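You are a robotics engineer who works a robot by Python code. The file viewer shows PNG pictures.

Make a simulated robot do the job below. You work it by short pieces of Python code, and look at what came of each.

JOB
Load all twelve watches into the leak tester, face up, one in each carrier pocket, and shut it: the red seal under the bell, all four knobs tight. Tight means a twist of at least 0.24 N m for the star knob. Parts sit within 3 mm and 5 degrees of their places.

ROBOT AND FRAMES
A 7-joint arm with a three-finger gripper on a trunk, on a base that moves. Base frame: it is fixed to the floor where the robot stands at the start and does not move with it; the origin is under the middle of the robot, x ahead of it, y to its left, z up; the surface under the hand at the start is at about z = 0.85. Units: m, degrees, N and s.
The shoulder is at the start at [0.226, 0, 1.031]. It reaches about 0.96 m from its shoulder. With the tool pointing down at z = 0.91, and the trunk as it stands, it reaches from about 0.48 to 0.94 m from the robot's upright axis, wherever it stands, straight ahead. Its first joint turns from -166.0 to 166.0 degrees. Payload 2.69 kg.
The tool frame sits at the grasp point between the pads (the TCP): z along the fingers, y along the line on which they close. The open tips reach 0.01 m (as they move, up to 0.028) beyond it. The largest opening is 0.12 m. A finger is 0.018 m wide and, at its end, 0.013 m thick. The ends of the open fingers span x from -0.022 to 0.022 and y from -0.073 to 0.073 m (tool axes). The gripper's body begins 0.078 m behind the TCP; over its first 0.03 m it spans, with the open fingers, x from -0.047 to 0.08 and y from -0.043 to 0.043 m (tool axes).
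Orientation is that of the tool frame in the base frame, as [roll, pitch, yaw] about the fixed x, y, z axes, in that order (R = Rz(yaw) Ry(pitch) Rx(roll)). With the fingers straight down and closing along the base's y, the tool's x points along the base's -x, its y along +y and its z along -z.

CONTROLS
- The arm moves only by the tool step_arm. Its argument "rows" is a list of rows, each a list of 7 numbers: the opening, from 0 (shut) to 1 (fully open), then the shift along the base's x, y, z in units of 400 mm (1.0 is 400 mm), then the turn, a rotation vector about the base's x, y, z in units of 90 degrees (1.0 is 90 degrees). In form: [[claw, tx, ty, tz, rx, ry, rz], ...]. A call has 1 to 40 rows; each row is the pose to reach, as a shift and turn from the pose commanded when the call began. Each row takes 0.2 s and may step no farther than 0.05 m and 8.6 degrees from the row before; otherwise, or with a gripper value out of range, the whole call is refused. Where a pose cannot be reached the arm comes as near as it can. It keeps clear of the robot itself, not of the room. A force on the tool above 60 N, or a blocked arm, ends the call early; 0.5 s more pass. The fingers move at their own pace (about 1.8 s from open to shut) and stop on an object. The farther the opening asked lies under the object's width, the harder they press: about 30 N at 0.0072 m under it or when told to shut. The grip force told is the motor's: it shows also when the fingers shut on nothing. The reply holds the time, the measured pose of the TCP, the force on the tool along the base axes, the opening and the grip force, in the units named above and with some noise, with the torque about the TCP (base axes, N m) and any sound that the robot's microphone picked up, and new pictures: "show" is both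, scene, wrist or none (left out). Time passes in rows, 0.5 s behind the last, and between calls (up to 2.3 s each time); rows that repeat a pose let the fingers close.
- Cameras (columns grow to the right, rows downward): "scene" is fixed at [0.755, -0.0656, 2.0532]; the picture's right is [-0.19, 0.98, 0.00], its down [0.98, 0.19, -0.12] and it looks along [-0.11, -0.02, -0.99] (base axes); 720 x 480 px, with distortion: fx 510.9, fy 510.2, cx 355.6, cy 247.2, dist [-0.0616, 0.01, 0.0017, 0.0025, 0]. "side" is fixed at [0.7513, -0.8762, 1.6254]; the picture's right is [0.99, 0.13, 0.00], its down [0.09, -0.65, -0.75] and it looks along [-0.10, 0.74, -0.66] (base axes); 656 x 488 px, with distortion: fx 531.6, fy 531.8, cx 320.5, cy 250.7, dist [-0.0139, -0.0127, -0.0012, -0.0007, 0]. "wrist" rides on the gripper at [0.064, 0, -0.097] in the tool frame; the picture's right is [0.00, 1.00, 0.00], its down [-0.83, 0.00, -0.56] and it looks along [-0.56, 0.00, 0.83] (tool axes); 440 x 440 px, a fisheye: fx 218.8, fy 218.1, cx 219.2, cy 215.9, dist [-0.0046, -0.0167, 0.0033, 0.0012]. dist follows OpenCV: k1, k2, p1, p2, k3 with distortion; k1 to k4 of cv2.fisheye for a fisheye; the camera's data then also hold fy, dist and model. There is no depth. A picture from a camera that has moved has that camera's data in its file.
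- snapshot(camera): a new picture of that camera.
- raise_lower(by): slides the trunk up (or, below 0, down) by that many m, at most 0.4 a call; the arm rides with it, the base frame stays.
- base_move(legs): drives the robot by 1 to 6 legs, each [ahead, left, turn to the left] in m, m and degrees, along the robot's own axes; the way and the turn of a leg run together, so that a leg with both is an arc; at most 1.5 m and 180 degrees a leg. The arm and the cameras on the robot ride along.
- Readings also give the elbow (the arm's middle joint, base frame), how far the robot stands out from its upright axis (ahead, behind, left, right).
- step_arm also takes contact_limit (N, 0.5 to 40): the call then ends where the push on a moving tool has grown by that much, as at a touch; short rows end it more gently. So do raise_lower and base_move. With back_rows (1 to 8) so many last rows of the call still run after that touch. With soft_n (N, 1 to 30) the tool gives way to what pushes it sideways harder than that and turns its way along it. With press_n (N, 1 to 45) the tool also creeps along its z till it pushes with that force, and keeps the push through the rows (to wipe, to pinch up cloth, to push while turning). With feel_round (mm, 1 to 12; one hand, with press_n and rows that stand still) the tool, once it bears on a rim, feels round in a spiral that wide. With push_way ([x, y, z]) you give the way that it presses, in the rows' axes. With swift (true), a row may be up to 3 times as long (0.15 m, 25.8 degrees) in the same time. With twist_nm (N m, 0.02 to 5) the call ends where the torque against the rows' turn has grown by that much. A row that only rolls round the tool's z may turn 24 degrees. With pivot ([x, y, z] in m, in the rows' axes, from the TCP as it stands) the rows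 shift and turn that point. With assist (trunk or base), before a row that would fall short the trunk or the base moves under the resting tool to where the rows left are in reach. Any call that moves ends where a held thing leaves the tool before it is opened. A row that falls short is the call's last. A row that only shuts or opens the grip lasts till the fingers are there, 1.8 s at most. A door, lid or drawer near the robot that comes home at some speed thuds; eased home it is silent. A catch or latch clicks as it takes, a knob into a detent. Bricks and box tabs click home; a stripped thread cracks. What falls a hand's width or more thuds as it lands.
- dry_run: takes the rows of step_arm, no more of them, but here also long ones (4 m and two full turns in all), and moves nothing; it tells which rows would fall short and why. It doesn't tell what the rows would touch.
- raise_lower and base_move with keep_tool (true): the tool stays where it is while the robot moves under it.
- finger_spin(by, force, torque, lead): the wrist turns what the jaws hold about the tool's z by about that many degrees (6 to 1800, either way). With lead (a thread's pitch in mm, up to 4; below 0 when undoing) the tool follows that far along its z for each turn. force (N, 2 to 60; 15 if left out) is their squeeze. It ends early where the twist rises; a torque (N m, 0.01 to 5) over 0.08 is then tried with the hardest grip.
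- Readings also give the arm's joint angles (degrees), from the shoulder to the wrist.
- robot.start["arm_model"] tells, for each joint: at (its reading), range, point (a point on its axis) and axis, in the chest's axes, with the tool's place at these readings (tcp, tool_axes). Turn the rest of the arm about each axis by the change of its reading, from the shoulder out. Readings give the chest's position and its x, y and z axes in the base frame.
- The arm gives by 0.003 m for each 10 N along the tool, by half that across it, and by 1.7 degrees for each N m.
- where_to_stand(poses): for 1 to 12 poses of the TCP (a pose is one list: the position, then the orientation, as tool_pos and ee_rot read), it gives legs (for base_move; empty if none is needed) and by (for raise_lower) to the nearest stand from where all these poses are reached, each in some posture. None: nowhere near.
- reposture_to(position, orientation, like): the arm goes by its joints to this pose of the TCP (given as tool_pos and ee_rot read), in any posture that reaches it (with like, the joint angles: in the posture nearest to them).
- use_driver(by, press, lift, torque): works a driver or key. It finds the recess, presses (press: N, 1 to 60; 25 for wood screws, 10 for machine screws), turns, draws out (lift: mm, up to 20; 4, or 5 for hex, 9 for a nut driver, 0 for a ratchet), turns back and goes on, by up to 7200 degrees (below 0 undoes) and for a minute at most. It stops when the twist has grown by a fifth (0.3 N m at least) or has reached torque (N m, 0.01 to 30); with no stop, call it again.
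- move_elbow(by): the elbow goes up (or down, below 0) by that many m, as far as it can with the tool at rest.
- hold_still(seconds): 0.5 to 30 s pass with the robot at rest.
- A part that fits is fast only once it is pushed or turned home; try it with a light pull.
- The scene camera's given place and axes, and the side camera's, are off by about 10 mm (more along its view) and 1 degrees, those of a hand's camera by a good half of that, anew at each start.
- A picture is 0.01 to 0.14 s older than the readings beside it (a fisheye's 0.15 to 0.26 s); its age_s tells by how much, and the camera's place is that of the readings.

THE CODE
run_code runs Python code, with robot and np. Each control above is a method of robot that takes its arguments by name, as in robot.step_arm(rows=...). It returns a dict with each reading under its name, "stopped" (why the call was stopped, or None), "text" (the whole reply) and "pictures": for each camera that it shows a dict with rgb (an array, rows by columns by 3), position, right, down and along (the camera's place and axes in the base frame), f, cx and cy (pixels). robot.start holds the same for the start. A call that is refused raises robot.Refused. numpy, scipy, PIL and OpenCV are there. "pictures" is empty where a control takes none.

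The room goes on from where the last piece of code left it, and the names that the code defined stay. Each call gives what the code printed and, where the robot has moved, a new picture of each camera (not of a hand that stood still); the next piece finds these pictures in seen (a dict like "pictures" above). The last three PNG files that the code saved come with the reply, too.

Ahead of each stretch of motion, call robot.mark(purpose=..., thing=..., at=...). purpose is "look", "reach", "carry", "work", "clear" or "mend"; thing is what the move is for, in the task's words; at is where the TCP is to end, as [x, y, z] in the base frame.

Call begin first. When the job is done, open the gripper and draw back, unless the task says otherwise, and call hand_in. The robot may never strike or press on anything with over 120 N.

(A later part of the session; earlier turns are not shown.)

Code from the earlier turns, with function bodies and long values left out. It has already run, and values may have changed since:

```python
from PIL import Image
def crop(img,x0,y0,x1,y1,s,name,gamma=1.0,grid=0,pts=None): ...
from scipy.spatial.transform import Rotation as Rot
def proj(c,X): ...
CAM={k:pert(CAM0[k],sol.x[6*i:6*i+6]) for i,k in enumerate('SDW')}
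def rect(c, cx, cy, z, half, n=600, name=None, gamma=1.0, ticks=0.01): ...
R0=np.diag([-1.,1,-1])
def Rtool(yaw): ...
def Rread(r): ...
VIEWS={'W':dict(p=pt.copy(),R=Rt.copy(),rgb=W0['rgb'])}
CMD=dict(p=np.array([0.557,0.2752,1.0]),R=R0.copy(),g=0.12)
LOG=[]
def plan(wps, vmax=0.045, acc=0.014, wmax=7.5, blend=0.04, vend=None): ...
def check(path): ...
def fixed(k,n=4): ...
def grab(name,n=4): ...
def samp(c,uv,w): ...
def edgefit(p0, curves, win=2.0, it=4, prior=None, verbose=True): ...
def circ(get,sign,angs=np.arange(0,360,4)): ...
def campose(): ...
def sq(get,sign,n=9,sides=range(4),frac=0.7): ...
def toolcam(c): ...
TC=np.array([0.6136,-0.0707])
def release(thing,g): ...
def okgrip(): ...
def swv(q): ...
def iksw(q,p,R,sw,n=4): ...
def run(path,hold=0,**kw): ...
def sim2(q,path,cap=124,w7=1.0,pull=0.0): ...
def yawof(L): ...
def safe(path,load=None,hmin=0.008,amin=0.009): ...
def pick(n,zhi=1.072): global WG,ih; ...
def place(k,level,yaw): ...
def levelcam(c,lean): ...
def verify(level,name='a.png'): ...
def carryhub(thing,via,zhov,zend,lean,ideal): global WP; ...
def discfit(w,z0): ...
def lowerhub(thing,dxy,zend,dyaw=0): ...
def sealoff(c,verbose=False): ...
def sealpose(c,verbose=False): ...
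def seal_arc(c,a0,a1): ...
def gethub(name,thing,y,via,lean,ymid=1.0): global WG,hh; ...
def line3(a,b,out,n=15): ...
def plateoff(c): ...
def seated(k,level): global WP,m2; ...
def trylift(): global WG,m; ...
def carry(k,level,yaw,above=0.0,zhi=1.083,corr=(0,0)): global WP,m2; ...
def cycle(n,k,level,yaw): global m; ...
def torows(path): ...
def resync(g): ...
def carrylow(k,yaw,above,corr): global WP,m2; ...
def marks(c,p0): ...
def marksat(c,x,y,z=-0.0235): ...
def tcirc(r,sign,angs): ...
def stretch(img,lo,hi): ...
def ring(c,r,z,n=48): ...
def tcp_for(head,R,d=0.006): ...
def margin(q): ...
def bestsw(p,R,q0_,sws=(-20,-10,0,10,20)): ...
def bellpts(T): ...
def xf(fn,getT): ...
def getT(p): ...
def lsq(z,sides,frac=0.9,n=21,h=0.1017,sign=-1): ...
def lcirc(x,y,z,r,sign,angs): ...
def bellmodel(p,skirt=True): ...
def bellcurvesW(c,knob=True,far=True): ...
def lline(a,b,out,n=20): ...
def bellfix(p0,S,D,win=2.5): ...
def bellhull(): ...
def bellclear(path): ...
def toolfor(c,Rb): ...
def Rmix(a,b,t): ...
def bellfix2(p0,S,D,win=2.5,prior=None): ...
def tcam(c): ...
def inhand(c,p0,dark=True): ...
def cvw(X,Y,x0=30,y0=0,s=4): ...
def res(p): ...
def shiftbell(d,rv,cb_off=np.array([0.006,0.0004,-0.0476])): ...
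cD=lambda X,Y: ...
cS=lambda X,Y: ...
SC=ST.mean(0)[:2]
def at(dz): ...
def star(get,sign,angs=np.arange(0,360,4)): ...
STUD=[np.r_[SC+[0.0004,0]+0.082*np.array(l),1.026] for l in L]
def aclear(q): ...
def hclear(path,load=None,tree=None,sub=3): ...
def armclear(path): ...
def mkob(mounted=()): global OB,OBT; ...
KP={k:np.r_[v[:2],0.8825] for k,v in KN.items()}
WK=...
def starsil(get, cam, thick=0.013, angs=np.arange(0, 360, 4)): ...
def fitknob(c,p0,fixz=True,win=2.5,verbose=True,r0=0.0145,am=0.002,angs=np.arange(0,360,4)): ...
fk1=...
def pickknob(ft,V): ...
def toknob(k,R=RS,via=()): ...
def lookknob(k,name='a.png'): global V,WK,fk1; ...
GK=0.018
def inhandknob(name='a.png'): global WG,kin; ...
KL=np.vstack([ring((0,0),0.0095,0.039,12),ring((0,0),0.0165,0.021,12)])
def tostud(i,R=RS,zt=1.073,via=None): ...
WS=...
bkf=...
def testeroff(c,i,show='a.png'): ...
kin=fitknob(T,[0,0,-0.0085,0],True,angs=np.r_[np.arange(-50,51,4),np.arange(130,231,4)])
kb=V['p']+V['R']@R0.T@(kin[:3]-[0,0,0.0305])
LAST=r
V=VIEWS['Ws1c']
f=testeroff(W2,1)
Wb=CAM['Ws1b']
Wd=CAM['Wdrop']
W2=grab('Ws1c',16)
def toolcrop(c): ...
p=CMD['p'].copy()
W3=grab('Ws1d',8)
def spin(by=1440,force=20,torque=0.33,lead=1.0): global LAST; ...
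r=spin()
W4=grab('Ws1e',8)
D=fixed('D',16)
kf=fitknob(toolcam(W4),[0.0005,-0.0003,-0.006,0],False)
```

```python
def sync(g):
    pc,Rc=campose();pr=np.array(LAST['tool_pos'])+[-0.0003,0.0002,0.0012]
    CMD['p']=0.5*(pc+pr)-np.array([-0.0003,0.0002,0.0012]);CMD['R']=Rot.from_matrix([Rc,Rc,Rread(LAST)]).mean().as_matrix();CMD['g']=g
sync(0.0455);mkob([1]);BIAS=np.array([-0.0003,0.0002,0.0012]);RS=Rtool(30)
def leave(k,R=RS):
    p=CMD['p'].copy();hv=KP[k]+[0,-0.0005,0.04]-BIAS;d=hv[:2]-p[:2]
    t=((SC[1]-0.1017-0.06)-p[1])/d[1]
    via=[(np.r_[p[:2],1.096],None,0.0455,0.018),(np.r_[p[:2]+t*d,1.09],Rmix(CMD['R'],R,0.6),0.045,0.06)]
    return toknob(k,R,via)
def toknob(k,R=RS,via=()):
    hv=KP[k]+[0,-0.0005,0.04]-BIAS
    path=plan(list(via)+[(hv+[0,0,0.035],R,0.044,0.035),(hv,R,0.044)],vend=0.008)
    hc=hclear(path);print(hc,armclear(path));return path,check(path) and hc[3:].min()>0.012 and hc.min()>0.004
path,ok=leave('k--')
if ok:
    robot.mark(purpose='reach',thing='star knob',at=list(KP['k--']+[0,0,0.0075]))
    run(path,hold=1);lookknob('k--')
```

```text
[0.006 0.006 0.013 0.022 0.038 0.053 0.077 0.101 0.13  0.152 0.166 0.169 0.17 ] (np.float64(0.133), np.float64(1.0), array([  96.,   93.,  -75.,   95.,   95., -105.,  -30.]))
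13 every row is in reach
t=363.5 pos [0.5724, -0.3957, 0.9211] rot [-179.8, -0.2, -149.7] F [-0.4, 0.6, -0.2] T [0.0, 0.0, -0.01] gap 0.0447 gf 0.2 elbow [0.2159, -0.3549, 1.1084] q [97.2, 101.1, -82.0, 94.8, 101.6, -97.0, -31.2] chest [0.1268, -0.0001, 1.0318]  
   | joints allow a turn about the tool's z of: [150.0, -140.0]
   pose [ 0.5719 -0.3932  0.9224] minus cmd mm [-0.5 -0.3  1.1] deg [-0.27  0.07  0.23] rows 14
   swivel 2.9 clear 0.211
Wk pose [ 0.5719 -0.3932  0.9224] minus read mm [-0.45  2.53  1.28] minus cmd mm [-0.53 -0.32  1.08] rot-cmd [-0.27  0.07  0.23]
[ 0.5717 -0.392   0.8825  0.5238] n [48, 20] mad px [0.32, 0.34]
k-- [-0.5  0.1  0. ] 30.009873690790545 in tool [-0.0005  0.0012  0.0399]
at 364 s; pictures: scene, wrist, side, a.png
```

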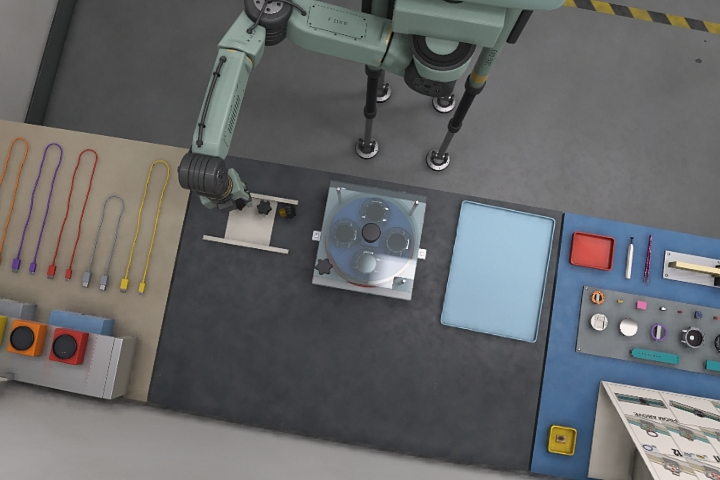

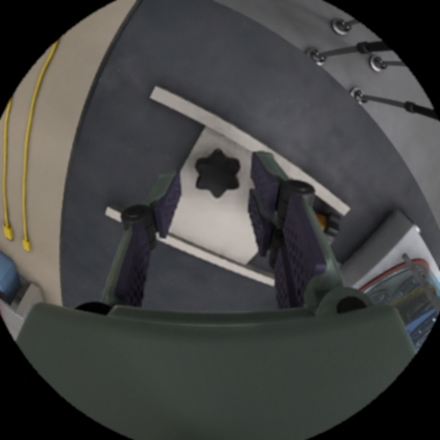

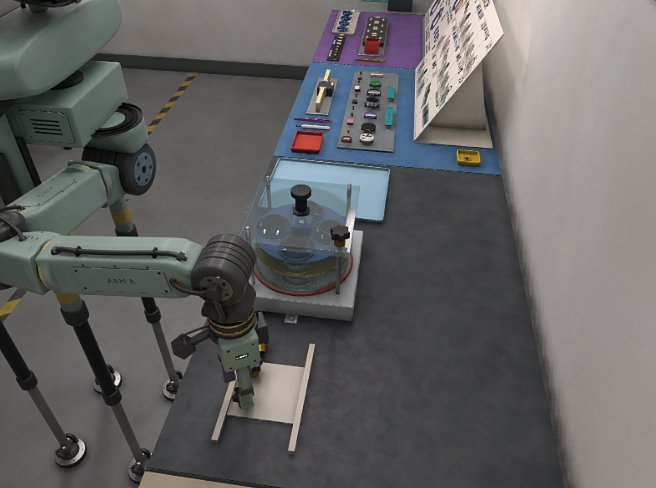

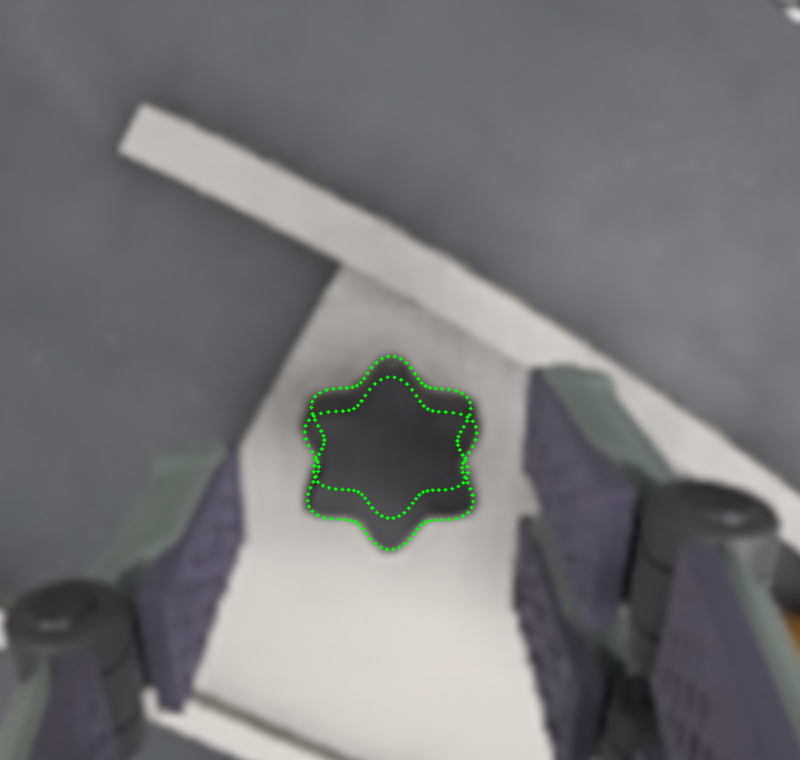

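```python
pickknob(fk1,V);inhandknob('c.png');kin0=kin.copy()
RS2=Rot.from_rotvec([0.2,0,0],degrees=True).as_matrix()@Rtool(30)
def tostud(i,R=RS,zt=1.073,via=None):
    p=CMD['p'].copy();hv=np.r_[STUD[i][:2],zt]-BIAS-R@R0.T@np.r_[kin0[:2],0];tgt=hv[:2] if via is None else np.array(via);d=tgt-p[:2]
    t=max(0.15,((SC[1]-0.1017-0.075)-p[1])/d[1])
    w=[(p+[0,0,0.05],None,None,0.025),(np.r_[p[:2]+t*d,zt+0.018],R,None,0.06)]+([] if via is None else [(np.r_[via,zt+0.018],R,None,0.06)])+[(hv+[0,0,0.014],R,None,0.016),(hv,R,None)]
    path=plan(w,vmax=0.03,acc=0.004,vend=0.005)
    hc=hclear(path,KL);print(hc,armclear(path));return path,(check(path) and hc[:-4].min()>0.012 and hc.min()>0.004)
def overstud(i):
    global WS,V,f,kb,D
    WS=grab('Ws',8);V=VIEWS['Ws'];f=testeroff(WS,i);T=toolcam(WS)
    k_=fitknob(T,kin0,True,angs=np.r_[np.arange(-50,51,4),np.arange(130,231,4)]);print('in hand',np.round(k_[:3]*1000,1),'at grip',np.round(kin0[:3]*1000,1))
    kb=V['p']+V['R']@R0.T@(kin0[:3]-[0,0,0.0305]);print('tester off',np.round(f*1000,1),'knob bottom minus stud',np.round((kb-STUD[i]-f)*1000,1),'without fit',np.round((kb-STUD[i])*1000,1))
    P=np.vstack([ring(STUD[j]+f,0.004,z+f[2],10) for j in range(4) for z in ((0.888,0.94,0.98,1.0105,1.026) if j==i else (1.0105,1.026))]+[ring(bkf[:3]+f,0.018,bkf[2]+f[2],40),ring(bkf[:3]+f,0.015,1.0105+f[2],40),sq(lambda p:(TC[0]+f[0],TC[1]+f[1],0.888+f[2],0.1017,0),1,21,range(4),1)(0)[0]])
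    crop(WS['rgb'],20,20,420,300,3.8,'a.png',gamma=0.8,pts=proj(WS,P))
    D=fixed('D',12);u=proj(D,STUD[i])
    P=np.vstack([ring(STUD[i],0.004,z,10) for z in (0.98,1.0105,1.026)]+[ring(kb-f,0.0095,kb[2]-f[2]+dz,24) for dz in (0,0.017)])
    crop(D['rgb'],int(u[0])-20,int(u[1])-30,int(u[0])+20,int(u[1])+22,16,'b.png',gamma=0.8,pts=proj(D,P))
path,ok=tostud(3,RS2)
if ok:
    robot.mark(purpose='carry',thing='star knob',at=list(np.r_[STUD[3][:2],1.053]))
    r=run(path,hold=2)
    if not r['stopped']: overstud(3)
```

```text
t=365.0 pos [0.5729, -0.3912, 0.8885] rot [-179.8, -0.2, -149.7] F [-1.0, -0.1, 0.3] T [0.0, 0.01, 0.03] gap 0.0404 gf 0.1 elbow [0.2132, -0.3552, 1.0875] q [97.6, 99.1, -84.5, 96.7, 99.5, -94.5, -30.3] chest [0.126, 0.0007, 1.0306]  
   | joints allow a turn about the tool's z of: [190.0, -140.0]
   pose [ 0.5714 -0.3908  0.8895] minus cmd mm [-0.9  1.1  0.6] deg [-0.32  0.09  0.19] rows 5
   swivel 3.2 clear 0.198
t=365.9 pos [0.573, -0.3912, 0.8885] rot [-179.8, -0.2, -149.7] F [-0.1, -0.2, 0.2] T [0.06, 0.02, 0.02] gap 0.031 gf 29.6 elbow [0.2132, -0.3552, 1.0875] q [97.5, 99.1, -84.5, 96.7, 99.5, -94.5, -30.3] chest [0.126, 0.0007, 1.0306]  
   | mean force: [0.19, 0.22, -0.04]
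   | joints allow a turn about the tool's z of: [190.0, -140.0]
   pose [ 0.5714 -0.3908  0.8895] minus cmd mm [-0.9  1.1  0.6] deg [-0.31  0.09  0.19] rows 2
   swivel 3.2 clear 0.197
Wkg pose [ 0.5714 -0.3908  0.8895] minus read mm [-1.57  0.43  1.03] minus cmd mm [-0.92  1.1   0.59] rot-cmd [-0.31  0.09  0.19]
[-0.0001 -0.0005 -0.0081  0.0131] n [26, 22] mad px [0.22, 0.36]
in hand [-0.1 -0.5 -8.1] 0.7
[0.169 0.169 0.169 0.168 0.164 0.153 0.137 0.117 0.097 0.084 0.073 0.059 0.051 0.038 0.025 0.024 0.032 0.038 0.037 0.028 0.021 0.018 0.011 0.008] (np.float64(0.187), np.float64(6.0), array([  72.,  118.,  -55.,  122.,  132., -101.,   32.]))
24 every row is in reach
t=371.2 pos [0.529, 0.0099, 1.0714] rot [179.8, -0.1, -149.8] F [0.9, -0.2, -0.6] T [0.04, 0.01, 0.0] gap 0.031 gf 30.0 elbow [0.3575, -0.2894, 1.2009] q [70.8, 115.1, -54.1, 122.0, 131.3, -103.0, 34.1] chest [0.126, 0.0007, 1.0311]  
   | mean force: [0.48, -0.05, -0.63]
   | joints allow a turn about the tool's z of: [10.0, -210.0]
   pose [0.5306 0.011  1.0718] minus cmd mm [-0.6 -0.7 -0. ] deg [-0.13  0.06  0.24] rows 26
   swivel 8.8 clear 0.207
Ws pose [0.5306 0.011  1.0718] minus read mm [1.56 1.09 0.38] minus cmd mm [-0.56 -0.72 -0.02] rot-cmd [-0.13  0.06  0.24]
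[ 0.0005 -0.0002  0.0022] n [33, 21, 27] mad px [0.1, 0.4, 0.29]
[ 0.0001 -0.0007 -0.0081 -0.0018] n [25, 18] mad px [0.17, 0.63]
in hand [ 0.1 -0.7 -8.1] at grip [-0.1 -0.5 -8.1]
tester off [ 0.5 -0.2  2.2] knob bottom minus stud [-0.8 -0.7  5. ] without fit [-0.3 -0.9  7.2]
at 371 s; pictures: scene, wrist, side, c.png, a.png, b.png
```

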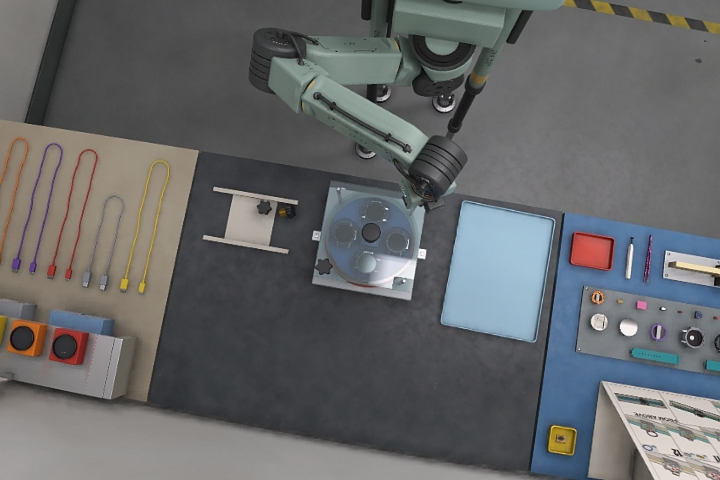

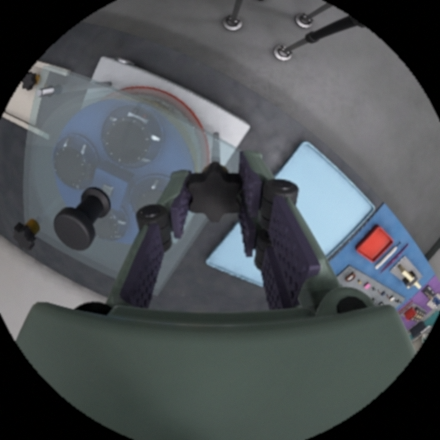

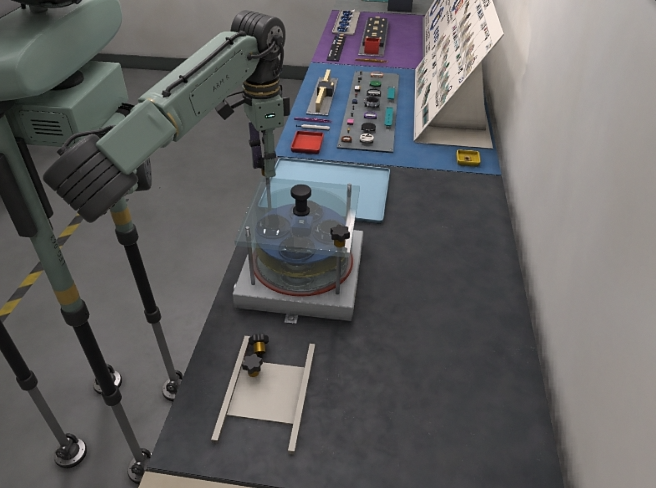

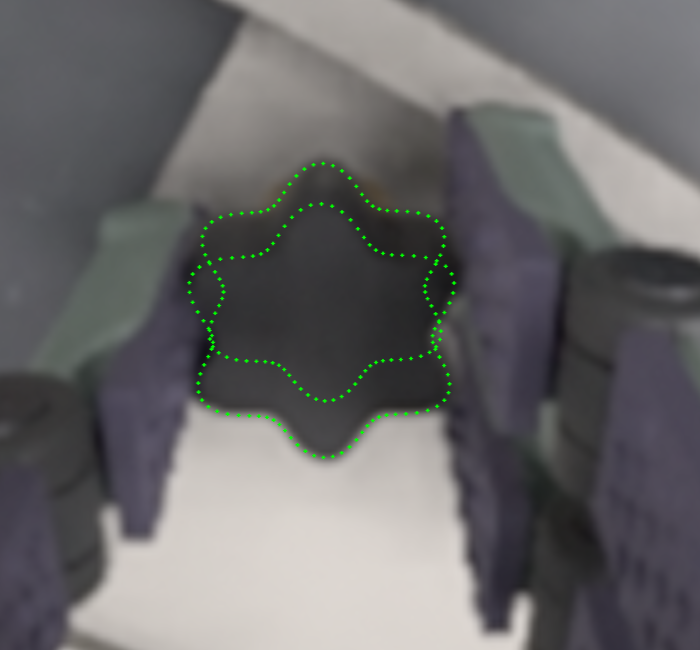

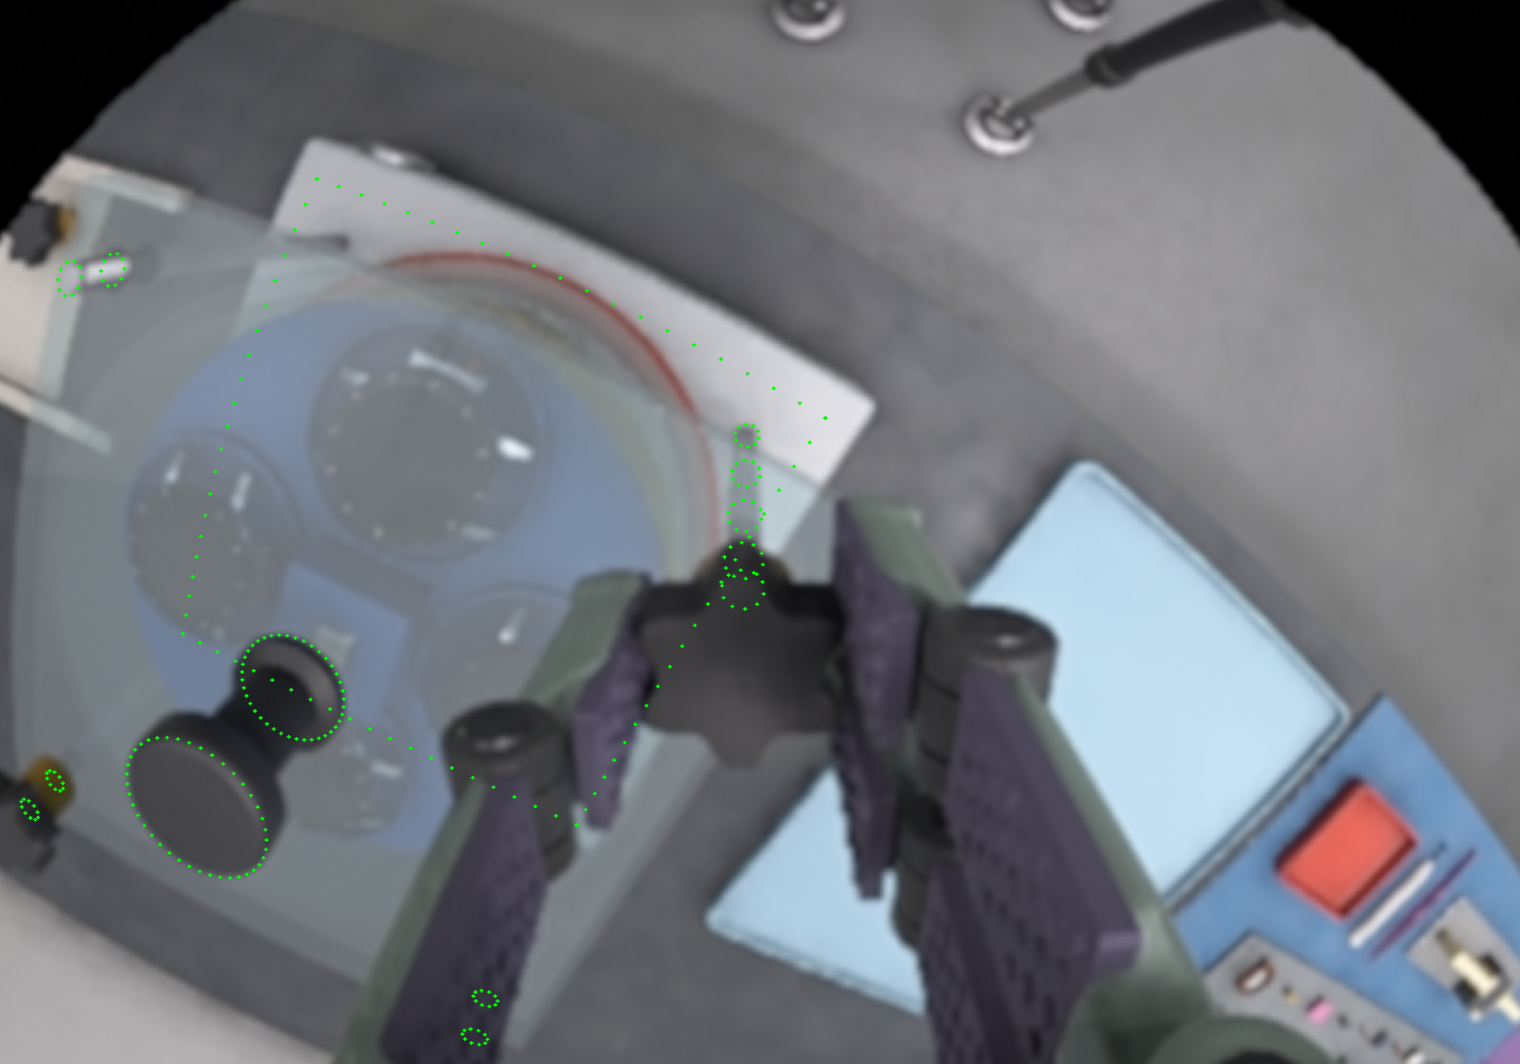

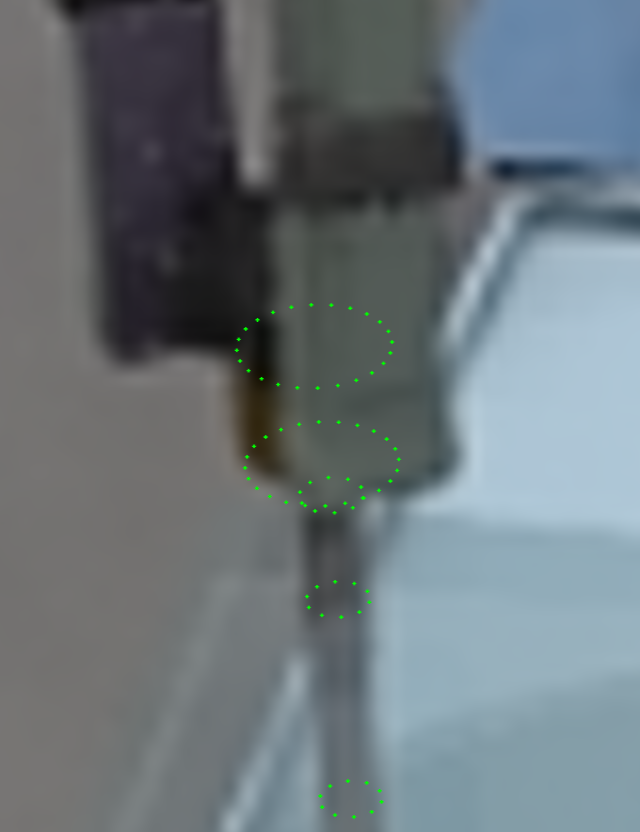

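```python
def seton(i,dxy):
    p=CMD['p']+np.r_[dxy,0];z0=campose()[0][2];kb0=kb[2]-f[2]*0.5
    robot.mark(purpose='carry',thing='star knob',at=list(p-[0,0,0.0185]))
    r=run([(p-[0,0,d],CMD['R'],GK) for d in (0.001,0.003,0.005,0.007,0.0095,0.0125,0.015,0.0165,0.018,0.0195,0.021,0.0225)],contact_limit=5)
    pc,_=campose();zb=kb0-(z0-pc[2]);print('went down %.4f knob bottom %.4f'%(z0-pc[2],zb));return zb,r
zb,r=seton(3,[0.0009,0.0007])
if zb<1.017 and r['stopped']:
    r=spin(by=1800,torque=0.35)
    if not r['stopped']: r=spin(by=1080,torque=0.35)
D=fixed('D',16);u=proj(D,STUD[3]);W4=grab('Ws3e',6)
crop(D['rgb'],int(u[0])-20,int(u[1])-25,int(u[0])+20,int(u[1])+22,16,'b.png',gamma=0.8,pts=proj(D,ring(STUD[3],0.0098,1.0105,24)))
```

```text
t=374.1 pos [0.5325, 0.0112, 1.0518] rot [-180.0, -0.1, -149.7] F [-0.4, -3.0, 0.1] T [-0.1, 0.02, 0.01] gap 0.031 gf 30.0 elbow [0.3618, -0.2948, 1.1962] q [70.4, 113.8, -55.9, 124.1, 129.5, -101.6, 34.8] chest [0.126, 0.0004, 1.0311] STOP stopped in row 12: the force on the tool changed by as much as was asked; the commanded pose now lies on the row's line, as far along as the tool got
   | joints allow a turn about the tool's z of: [10.0, -210.0]
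   | stopped in row 12: the force on the tool changed by as much as was asked; the commanded pose now lies on the row's line, as far along as the tool got
   pose [0.532  0.0128 1.0535] minus cmd mm [-0.   0.4  0. ] deg [-0.25  0.11  0.19] rows 12
   swivel 8.7 clear 0.194
went down 0.0183 knob bottom 1.0138
clock: 440.3 | tool_pos: [0.5304, 0.0105, 1.0526] | ee_rot: [-179.3, -0.3, -4.2] | force: [0.3, 0.2, 0.0] | mean force: [-0.04, -0.11, 0.0] | torque: [-0.02, -0.04, 0.02] | finger_gap: 0.0457 | grasp_force: 0.0 | joint angles: [60.1, 99.8, -49.0, 124.1, 123.9, -115.3, -100.1] | elbow: [0.4244, -0.2899, 1.1113] | trunk travel left (down, up): [-0.605, 0.008] | robot x, y, heading: [-0.0013, -0.0004, 0.1] | stands out: [0.618, 0.306, 0.306, 0.362] | chest position: [0.1267, 0.0008, 1.0275] | chest axes: [[1.0, 0.0, 0.0], [0.0, 1.0, 0.0], [0.0, 0.0, 1.0]] | fingers rolled: 455.0 | strokes: 7
[0.5292 0.0104 1.055 ] [ -0.3922  -1.1083 175.7028]
clock: 499.7 | tool_pos: [0.5314, 0.0105, 1.0502] | ee_rot: [-179.3, -0.1, -64.1] | force: [-1.1, -0.3, -0.1] | mean force: [-0.02, -0.05, 0.32] | torque: [0.0, -0.01, 0.01] | finger_gap: 0.0457 | grasp_force: 0.0 | joint angles: [63.9, 104.2, -51.5, 124.7, 125.1, -110.5, -43.6] | elbow: [0.4038, -0.2957, 1.1356] | trunk travel left (down, up): [-0.605, 0.008] | robot x, y, heading: [-0.0013, -0.0004, 0.1] | stands out: [0.579, 0.306, 0.306, 0.364] | chest position: [0.1257, -0.0003, 1.0293] | chest axes: [[1.0, 0.0, 0.0], [0.0, 1.0, 0.0], [0.0, 0.0, 1.0]] | fingers rolled: 480.0 | strokes: 8
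[0.5278 0.0112 1.052 ] [ -0.4272  -0.7153 115.8873]
Ws3e pose [0.5278 0.0112 1.052 ] minus read mm [-3.57  0.66  1.81] minus cmd mm [-4.2  -1.25 -1.42] rot-cmd [-0.37 -0.89 85.89]
at 500 s; pictures: scene, wrist, side, b.png
```

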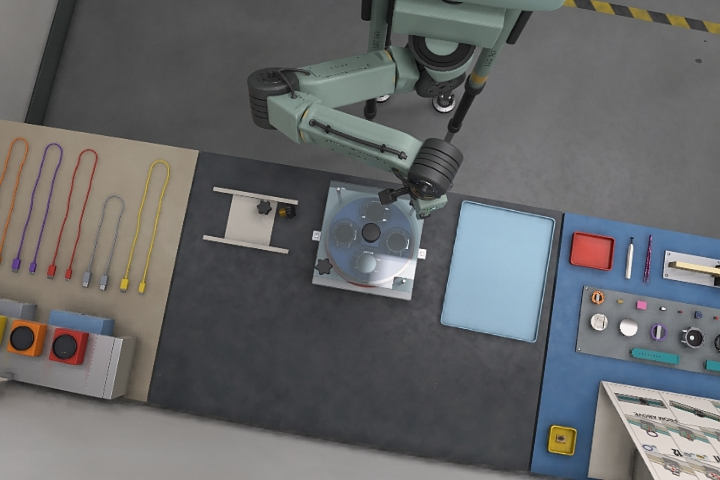

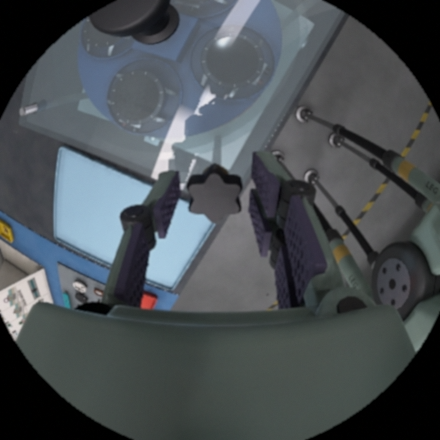

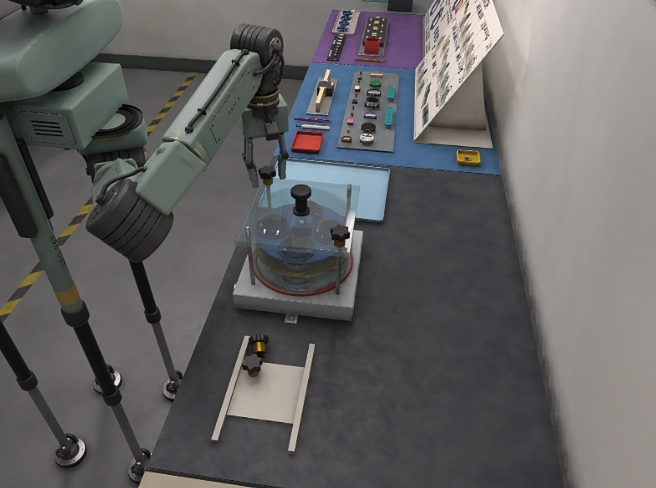

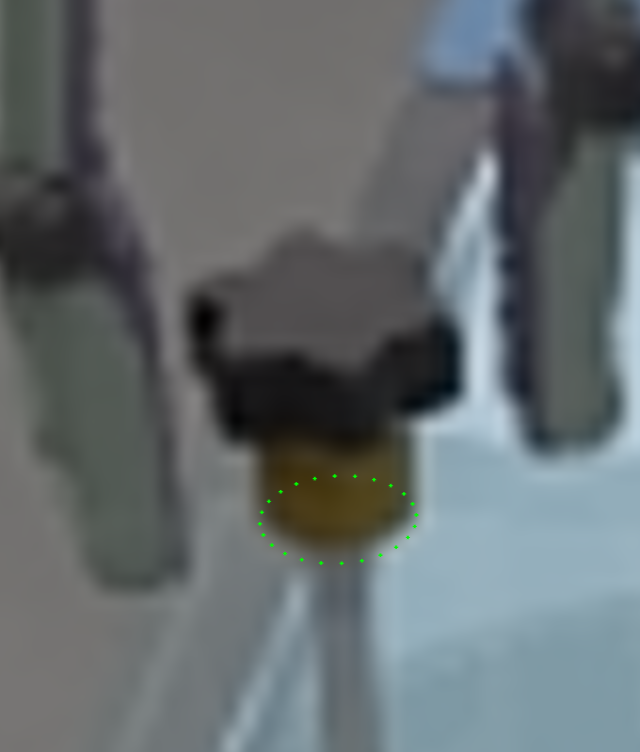

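```python
def knobz(i,D,t0=None,show=None):
    s=STUD[i]
    g=edgefit([s[0],s[1],1.012,0.0098],[(D,circ(lambda p:p,1,np.arange(195,346,6)),[-0.3,0,1],'grad')],win=2,prior=lambda q:[(q[1]-s[1])*1e4,(q[3]-0.0098)*1e4],verbose=False)
    return np.round(g,4)
print('knob 3',knobz(3,D),'knob 1',knobz(1,D))
r=spin(by=1080,torque=0.35,lead=0.8)
D=fixed('D',16);u=proj(D,STUD[3]);print('knob 3',knobz(3,D),'knob 1',knobz(1,D))
crop(D['rgb'],int(u[0])-20,int(u[1])-25,int(u[0])+20,int(u[1])+22,16,'b.png',gamma=0.8,pts=proj(D,ring(STUD[3],0.0098,1.0105,24)))
```

```text
knob 3 [0.5311 0.0114 1.0126 0.0098] knob 1 [ 0.695  -0.1526  1.011   0.0098]
clock: 567.6 | tool_pos: [0.5307, 0.0108, 1.0497] | ee_rot: [-179.7, -0.4, 20.9] | force: [0.1, -0.2, -0.5] | mean force: [0.09, 0.14, -0.07] | torque: [0.0, -0.01, 0.0] | finger_gap: 0.0461 | grasp_force: 0.0 | joint angles: [62.5, 102.7, -51.0, 124.6, 124.8, -112.0, -127.2] | elbow: [0.413, -0.2943, 1.1293] | trunk travel left (down, up): [-0.606, 0.007] | robot x, y, heading: [-0.0013, -0.0004, 0.1] | stands out: [0.615, 0.306, 0.306, 0.363] | chest position: [0.1257, -0.0003, 1.0289] | chest axes: [[1.0, 0.0, 0.0], [0.0, 1.0, 0.0], [0.0, 0.0, 1.0]] | fingers rolled: 424.0 | strokes: 7 | stopped: it turns too hard, or the strokes slip, at about 0.20 N m
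[0.5293 0.0102 1.0519] [   0.334     0.419  -159.2328]
knob 3 [0.5265 0.0114 1.0085 0.0098] knob 1 [ 0.695  -0.1526  1.0111  0.0098]
at 568 s; pictures: scene, wrist, side, b.png
```

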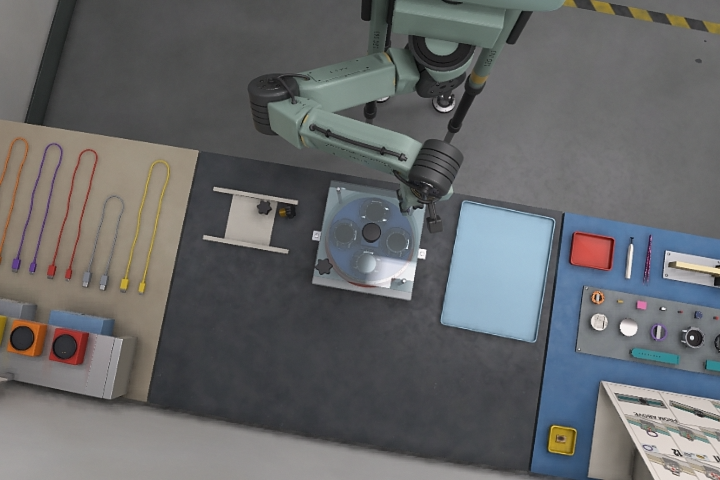

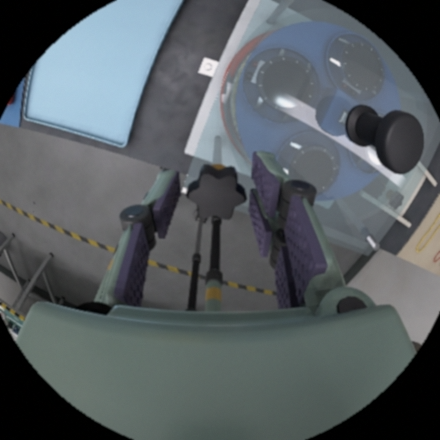

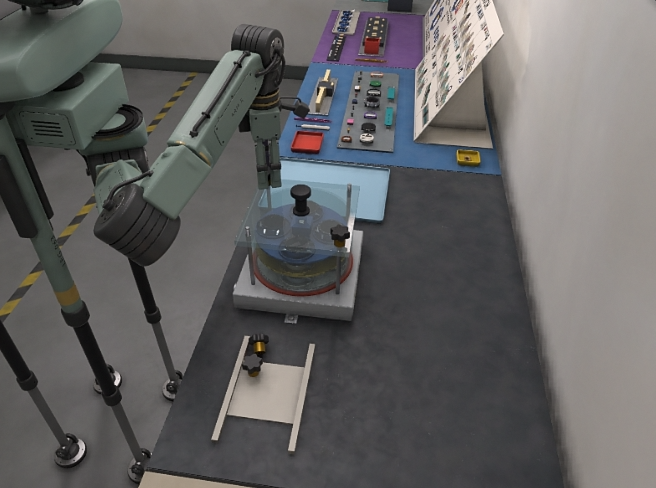

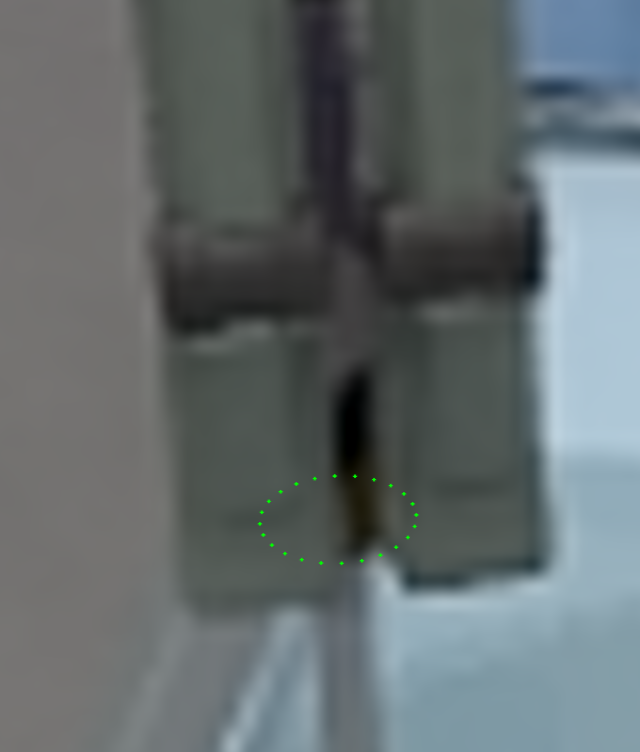

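```python
W4=grab('Ws3e',8);T=toolcam(W4)
def starangle(c,name='a.png'):
    T=toolcam(c);best=None
    # coarse search: darkness of the top face against its rim
    g=np.asarray(c['rgb'],np.float32).mean(2)
    for t0 in range(0,60,3):
        X,Xo,_=star(lambda p:(0,-0.0004,-0.0062,0.0145,0.002,np.radians(t0)),1,np.arange(0,360,3))(0);n=(Xo-X)/1e-4
        a=samp(T,proj(T,X+n*0.0008),[1,1,1]);b=samp(T,proj(T,X-n*0.0008),[1,1,1]);sc=np.abs(a-b).mean()
        if best is None or sc>best[0]: best=(sc,t0)
    k=fitknob(T,[0,-0.0004,-0.0062,np.radians(best[1])],False);print('star',np.round(k[:3]*1000,1),'angle',round(np.degrees(k[3]),1),best)
    crop(c['rgb'],160,140,270,245,7,name,gamma=0.8,pts=proj(T,np.vstack([star(lambda p:(p[0],p[1],p[2]-dz,0.0145,0.002,p[3]),1)(k)[0] for dz in (0,0.013)])));return k
k3=starangle(W4)
```

```text
Ws3e pose [0.5293 0.0102 1.0519] minus read mm [-1.42 -0.58  2.17] minus cmd mm [-2.74 -2.19 -1.55] rot-cmd [ -0.25  -0.82 170.76]
[-0.0004  0.0008 -0.0072  0.4361] n [40, 27] mad px [0.56, 0.33]
star [-0.4  0.8 -7.2] angle 25.0 (np.float32(62.23453), 27)
at 568 s; pictures: a.png
```

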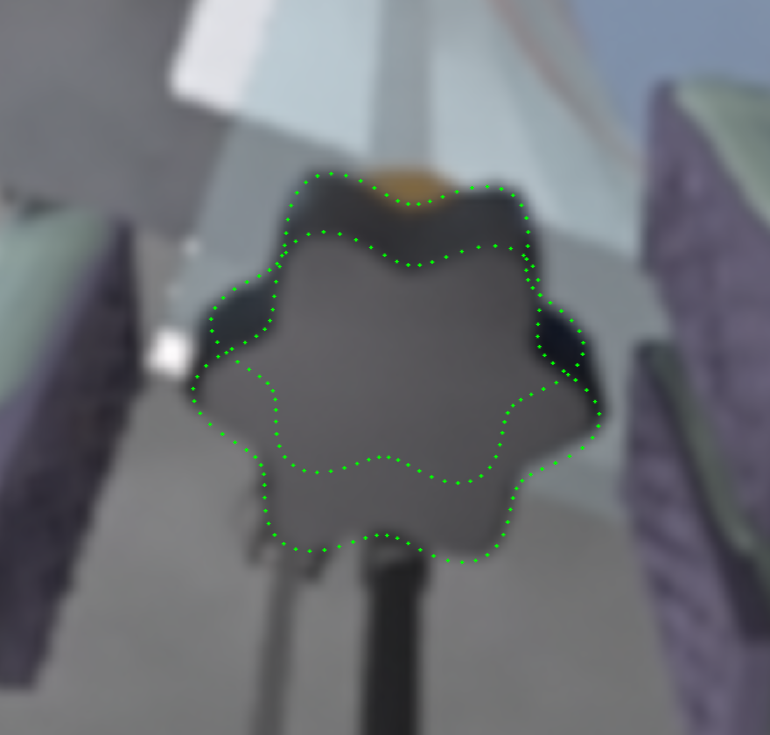

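```python
def yawof(R): return np.degrees(np.arctan2((R@R0.T)[1,0],(R@R0.T)[0,0]))
def Rz(a): return Rot.from_euler('z',a,degrees=True).as_matrix()
def regrip(k,dy):
    y0=yawof(CMD['R']);p1=CMD['p']+Rz(y0)@np.r_[k[0]-0.0001,k[1]+0.0004,0];R1=Rtool(y0+dy)
    robot.mark(purpose='reach',thing='star knob',at=list(p1))
    run(plan([(p1,R1,0.042)],wmax=8));run([(p1,R1,GK)],hold=1)
def tighten(lim=0.31,step=2.0,n=40):
    p=CMD['p'].copy();R=CMD['R'].copy();y0=yawof(campose()[1]);robot.mark(purpose='work',thing='star knob',at=list(p))
    r=run([(p-[0,0,j*step/360*0.001],Rz(-j*step)@R,GK) for j in range(1,n+1)],twist_nm=lim)
    print('turned',round((y0-yawof(campose()[1]))%360,1),'torque',r['torque']);print(r['text'].split('\n')[-1]);return r
sync(0.046);regrip(k3,25.5)
r=tighten()
W5=grab('Ws3f',6);crop(W5['rgb'],160,140,270,245,6,'a.png',gamma=0.8)
```

```text
t=569.8 pos [0.5309, 0.0087, 1.0499] rot [179.7, 0.0, 46.2] F [-0.3, 0.4, -0.1] T [0.0, 0.04, -0.01] gap 0.0418 gf 0.2 elbow [0.3981, -0.2967, 1.1427] q [64.1, 104.8, -52.3, 124.5, 125.3, -110.1, -154.2] chest [0.1262, 0.0006, 1.031]  
   | joints allow a turn about the tool's z of: [50.0, -20.0]
   pose [0.5308 0.0086 1.0517] minus cmd mm [-0.2 -0.9  1.5] deg [ 0.   -0.05 -0.21] rows 7
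   swivel -3.7 clear 0.155
t=570.7 pos [0.5306, 0.0091, 1.0499] rot [179.8, 0.1, 46.3] F [-2.6, 0.9, 0.2] T [-0.01, -0.14, 0.0] gap 0.0305 gf 29.9 elbow [0.3981, -0.2967, 1.1427] q [64.0, 104.7, -52.3, 124.5, 125.4, -110.1, -154.2] chest [0.1261, 0.0007, 1.031]  
   | mean force: [-0.77, 0.99, -0.25]
   | joints allow a turn about the tool's z of: [50.0, -20.0]
   pose [0.5304 0.0089 1.0516] minus cmd mm [-0.6 -0.5  1.4] deg [ 0.05  0.02 -0.17] rows 2
   swivel -3.8 clear 0.154
t=574.4 pos [0.5306, 0.0091, 1.0499] rot [180.0, -0.1, 30.4] F [-0.2, 0.1, 0.1] T [-0.47, -0.27, -0.01] gap 0.0305 gf 30.3 elbow [0.3873, -0.2973, 1.1602] q [66.5, 108.1, -53.5, 124.3, 126.9, -107.0, -140.8] chest [0.1253, -0.0002, 1.0287] STOP stopped in row 9: the torque grew by the amount asked; the commanded pose is now the measured one
   | joints allow a turn about the tool's z of: [40.0, -30.0]
   | stopped in row 9: the torque grew by the amount asked; the commanded pose is now the measured one
   pose [0.5305 0.0087 1.0521] minus cmd mm [-0.5 -0.8  2. ] deg [-0.03 -0.09  0.01] rows 40
   swivel 0.8 clear 0.171
turned 15.9 torque [-0.47, -0.27, -0.01]
stopped in row 9: the torque grew by the amount asked; the commanded pose is now the measured one
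Ws3f pose [0.5305 0.0087 1.0521] minus read mm [-0.12 -0.41  2.23] minus cmd mm [-0.54 -0.77  1.99] rot-cmd [-0.03 -0.09  0.01]
at 574 s; pictures: scene, wrist, side, a.png
```

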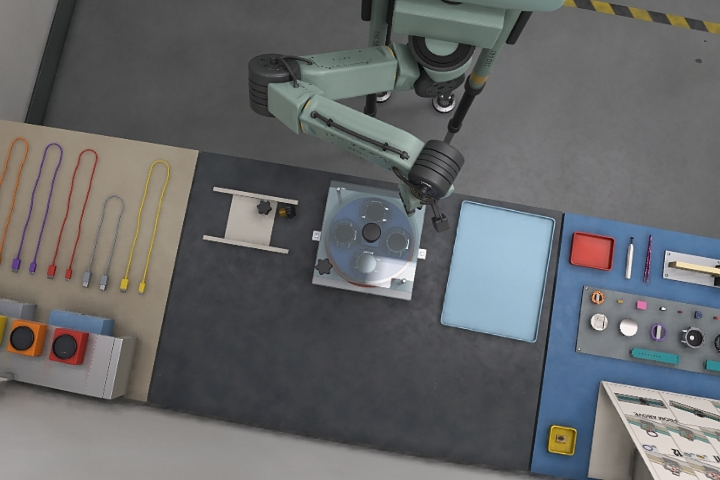

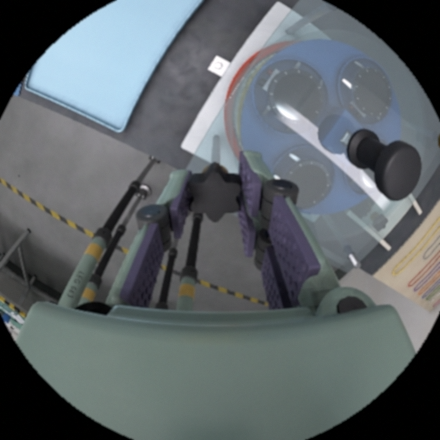

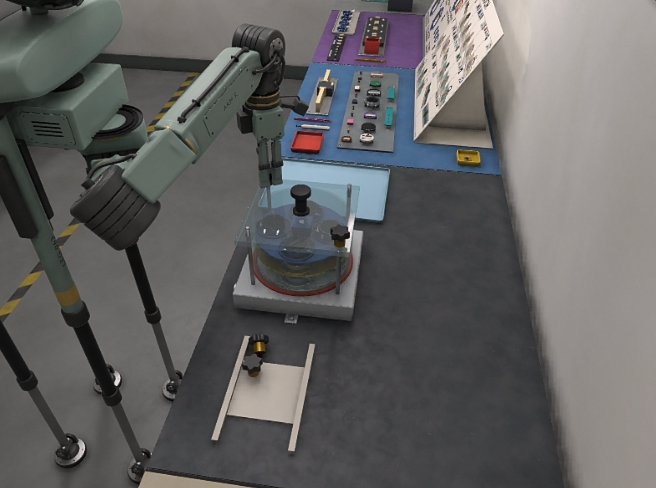

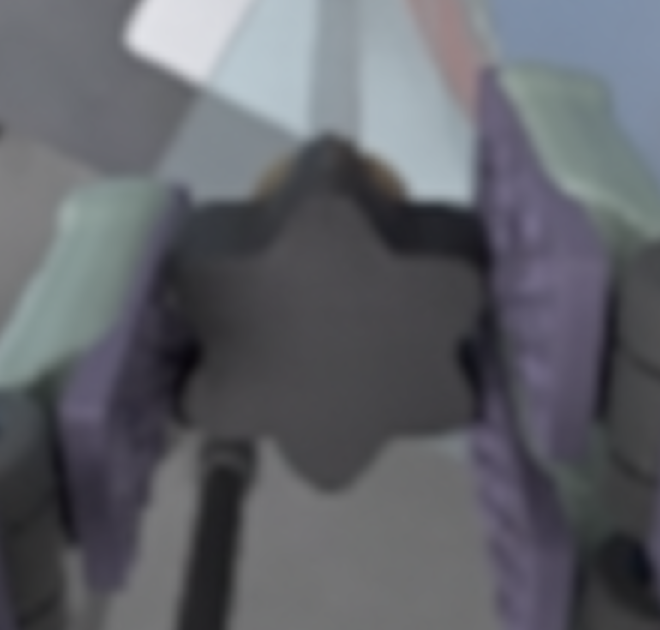

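```python
sync(GK);mkob([1,3])
release('star knob',0.044)
RK=Rtool(150)
def lookknob(k,name='a.png'):
    global WK,V,fk1
    WK=grab('Wk',6);V=VIEWS['Wk'];fk1=fitknob(WK,np.r_[KP[k],np.radians(30)],True);print(k,np.round((fk1[:3]-KP[k])*1000,1),np.degrees(fk1[3]),'in tool',V['R'].T@(fk1[:3]-V['p']))
    crop(WK['rgb'],100,60,340,270,4,name,gamma=0.7,pts=proj(WK,np.vstack([star(lambda p:(p[0],p[1],p[2]-dz,0.0145,0.002,p[3]),1)(fk1)[0] for dz in (0,0.013)])))
path,ok=leave('k-+',RK)
if ok:
    robot.mark(purpose='reach',thing='star knob',at=list(KP['k-+']+[0,0,0.0075]))
    run(path,hold=1);lookknob('k-+')
```

```text
t=574.9 pos [0.5306, 0.0091, 1.0498] rot [179.9, 0.0, 30.4] F [0.5, -0.4, -0.2] T [0.0, 0.02, -0.01] gap 0.0436 gf 0.1 elbow [0.3844, -0.2954, 1.1599] q [66.5, 108.2, -53.5, 124.3, 126.9, -107.0, -140.8] chest [0.1253, -0.0002, 1.0287]  
   | mean force: [-0.28, 0.1, -0.15]
   | joints allow a turn about the tool's z of: [40.0, -30.0]
   pose [0.5306 0.0087 1.0521] minus cmd mm [-0.1 -0.1  1.6] deg [-0.07 -0.   -0.06] rows 1
   swivel 0.9 clear 0.172
[0.003 0.004 0.015 0.024 0.03  0.038 0.037 0.036 0.042 0.062 0.08  0.099 0.105 0.106 0.107] (np.float64(0.151), np.float64(1.1), array([  96.,   96.,  -76.,  105.,   99., -102., -140.]))
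15 every row is in reach
at 575 s; pictures: scene, wrist, side
```

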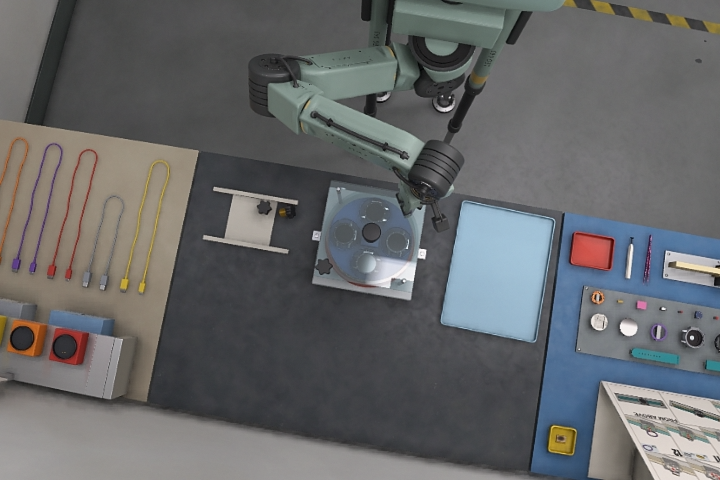

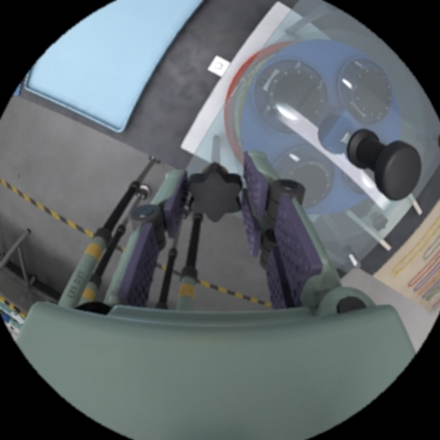

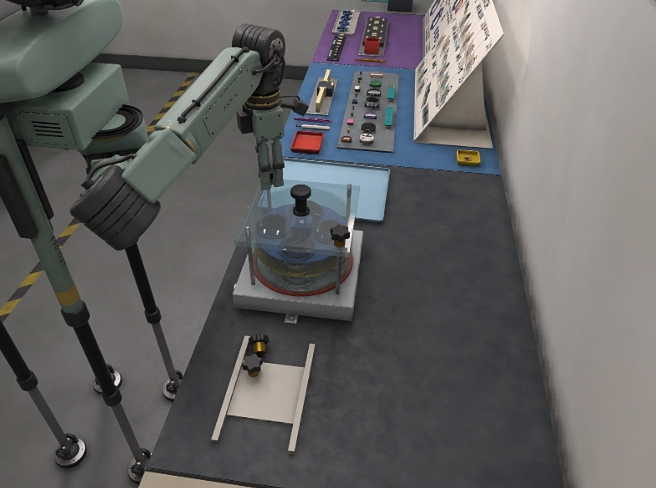

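```python
print(np.round([q[0]-CMD['p'] for q in path[:4]],4))
d=np.array([q[0]-CMD['p'] for q in path[:4]]);lat=np.interp(0.025,d[:,2],np.linalg.norm(d[:,:2],axis=1));print('sideways at 25 mm up',lat)
if lat<0.002:
    robot.mark(purpose='reach',thing='star knob',at=list(KP['k-+']+[0,0,0.0075]))
    run(path,hold=1);lookknob('k-+')
```

```text
[[ 0.      0.      0.0082]
 [ 0.     -0.0001  0.0299]
 [ 0.0033 -0.0265  0.0449]
 [ 0.0086 -0.0699  0.0438]]
sideways at 25 mm up 7.21861398587271e-05
t=578.2 pos [0.5716, -0.3274, 0.9204] rot [179.8, -0.1, -30.0] F [0.0, -0.1, -0.2] T [0.0, 0.0, 0.01] gap 0.0449 gf 0.1 elbow [0.2143, -0.3532, 1.1026] q [97.4, 101.2, -79.7, 105.3, 103.5, -96.9, -140.3] chest [0.1253, -0.0002, 1.0292]  
   | joints allow a turn about the tool's z of: [110.0, -30.0]
   pose [ 0.5706 -0.3276  0.9221] minus cmd mm [-1.9  1.9  0.8] deg [-0.12  0.08 -0.03] rows 16
   swivel 2.8 clear 0.155
Wk pose [ 0.5706 -0.3276  0.9221] minus read mm [-1.01 -0.22  1.71] minus cmd mm [-1.86  1.91  0.81] rot-cmd [-0.12  0.08 -0.03]
[ 0.5701 -0.3294  0.8825  0.5263] n [40, 19] mad px [0.33, 0.4]
k-+ [-2.1 -0.6 -0. ] 30.153807620458444 in tool [0.0004 0.0017 0.0396]
at 578 s; pictures: scene, wrist, side, a.png
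```

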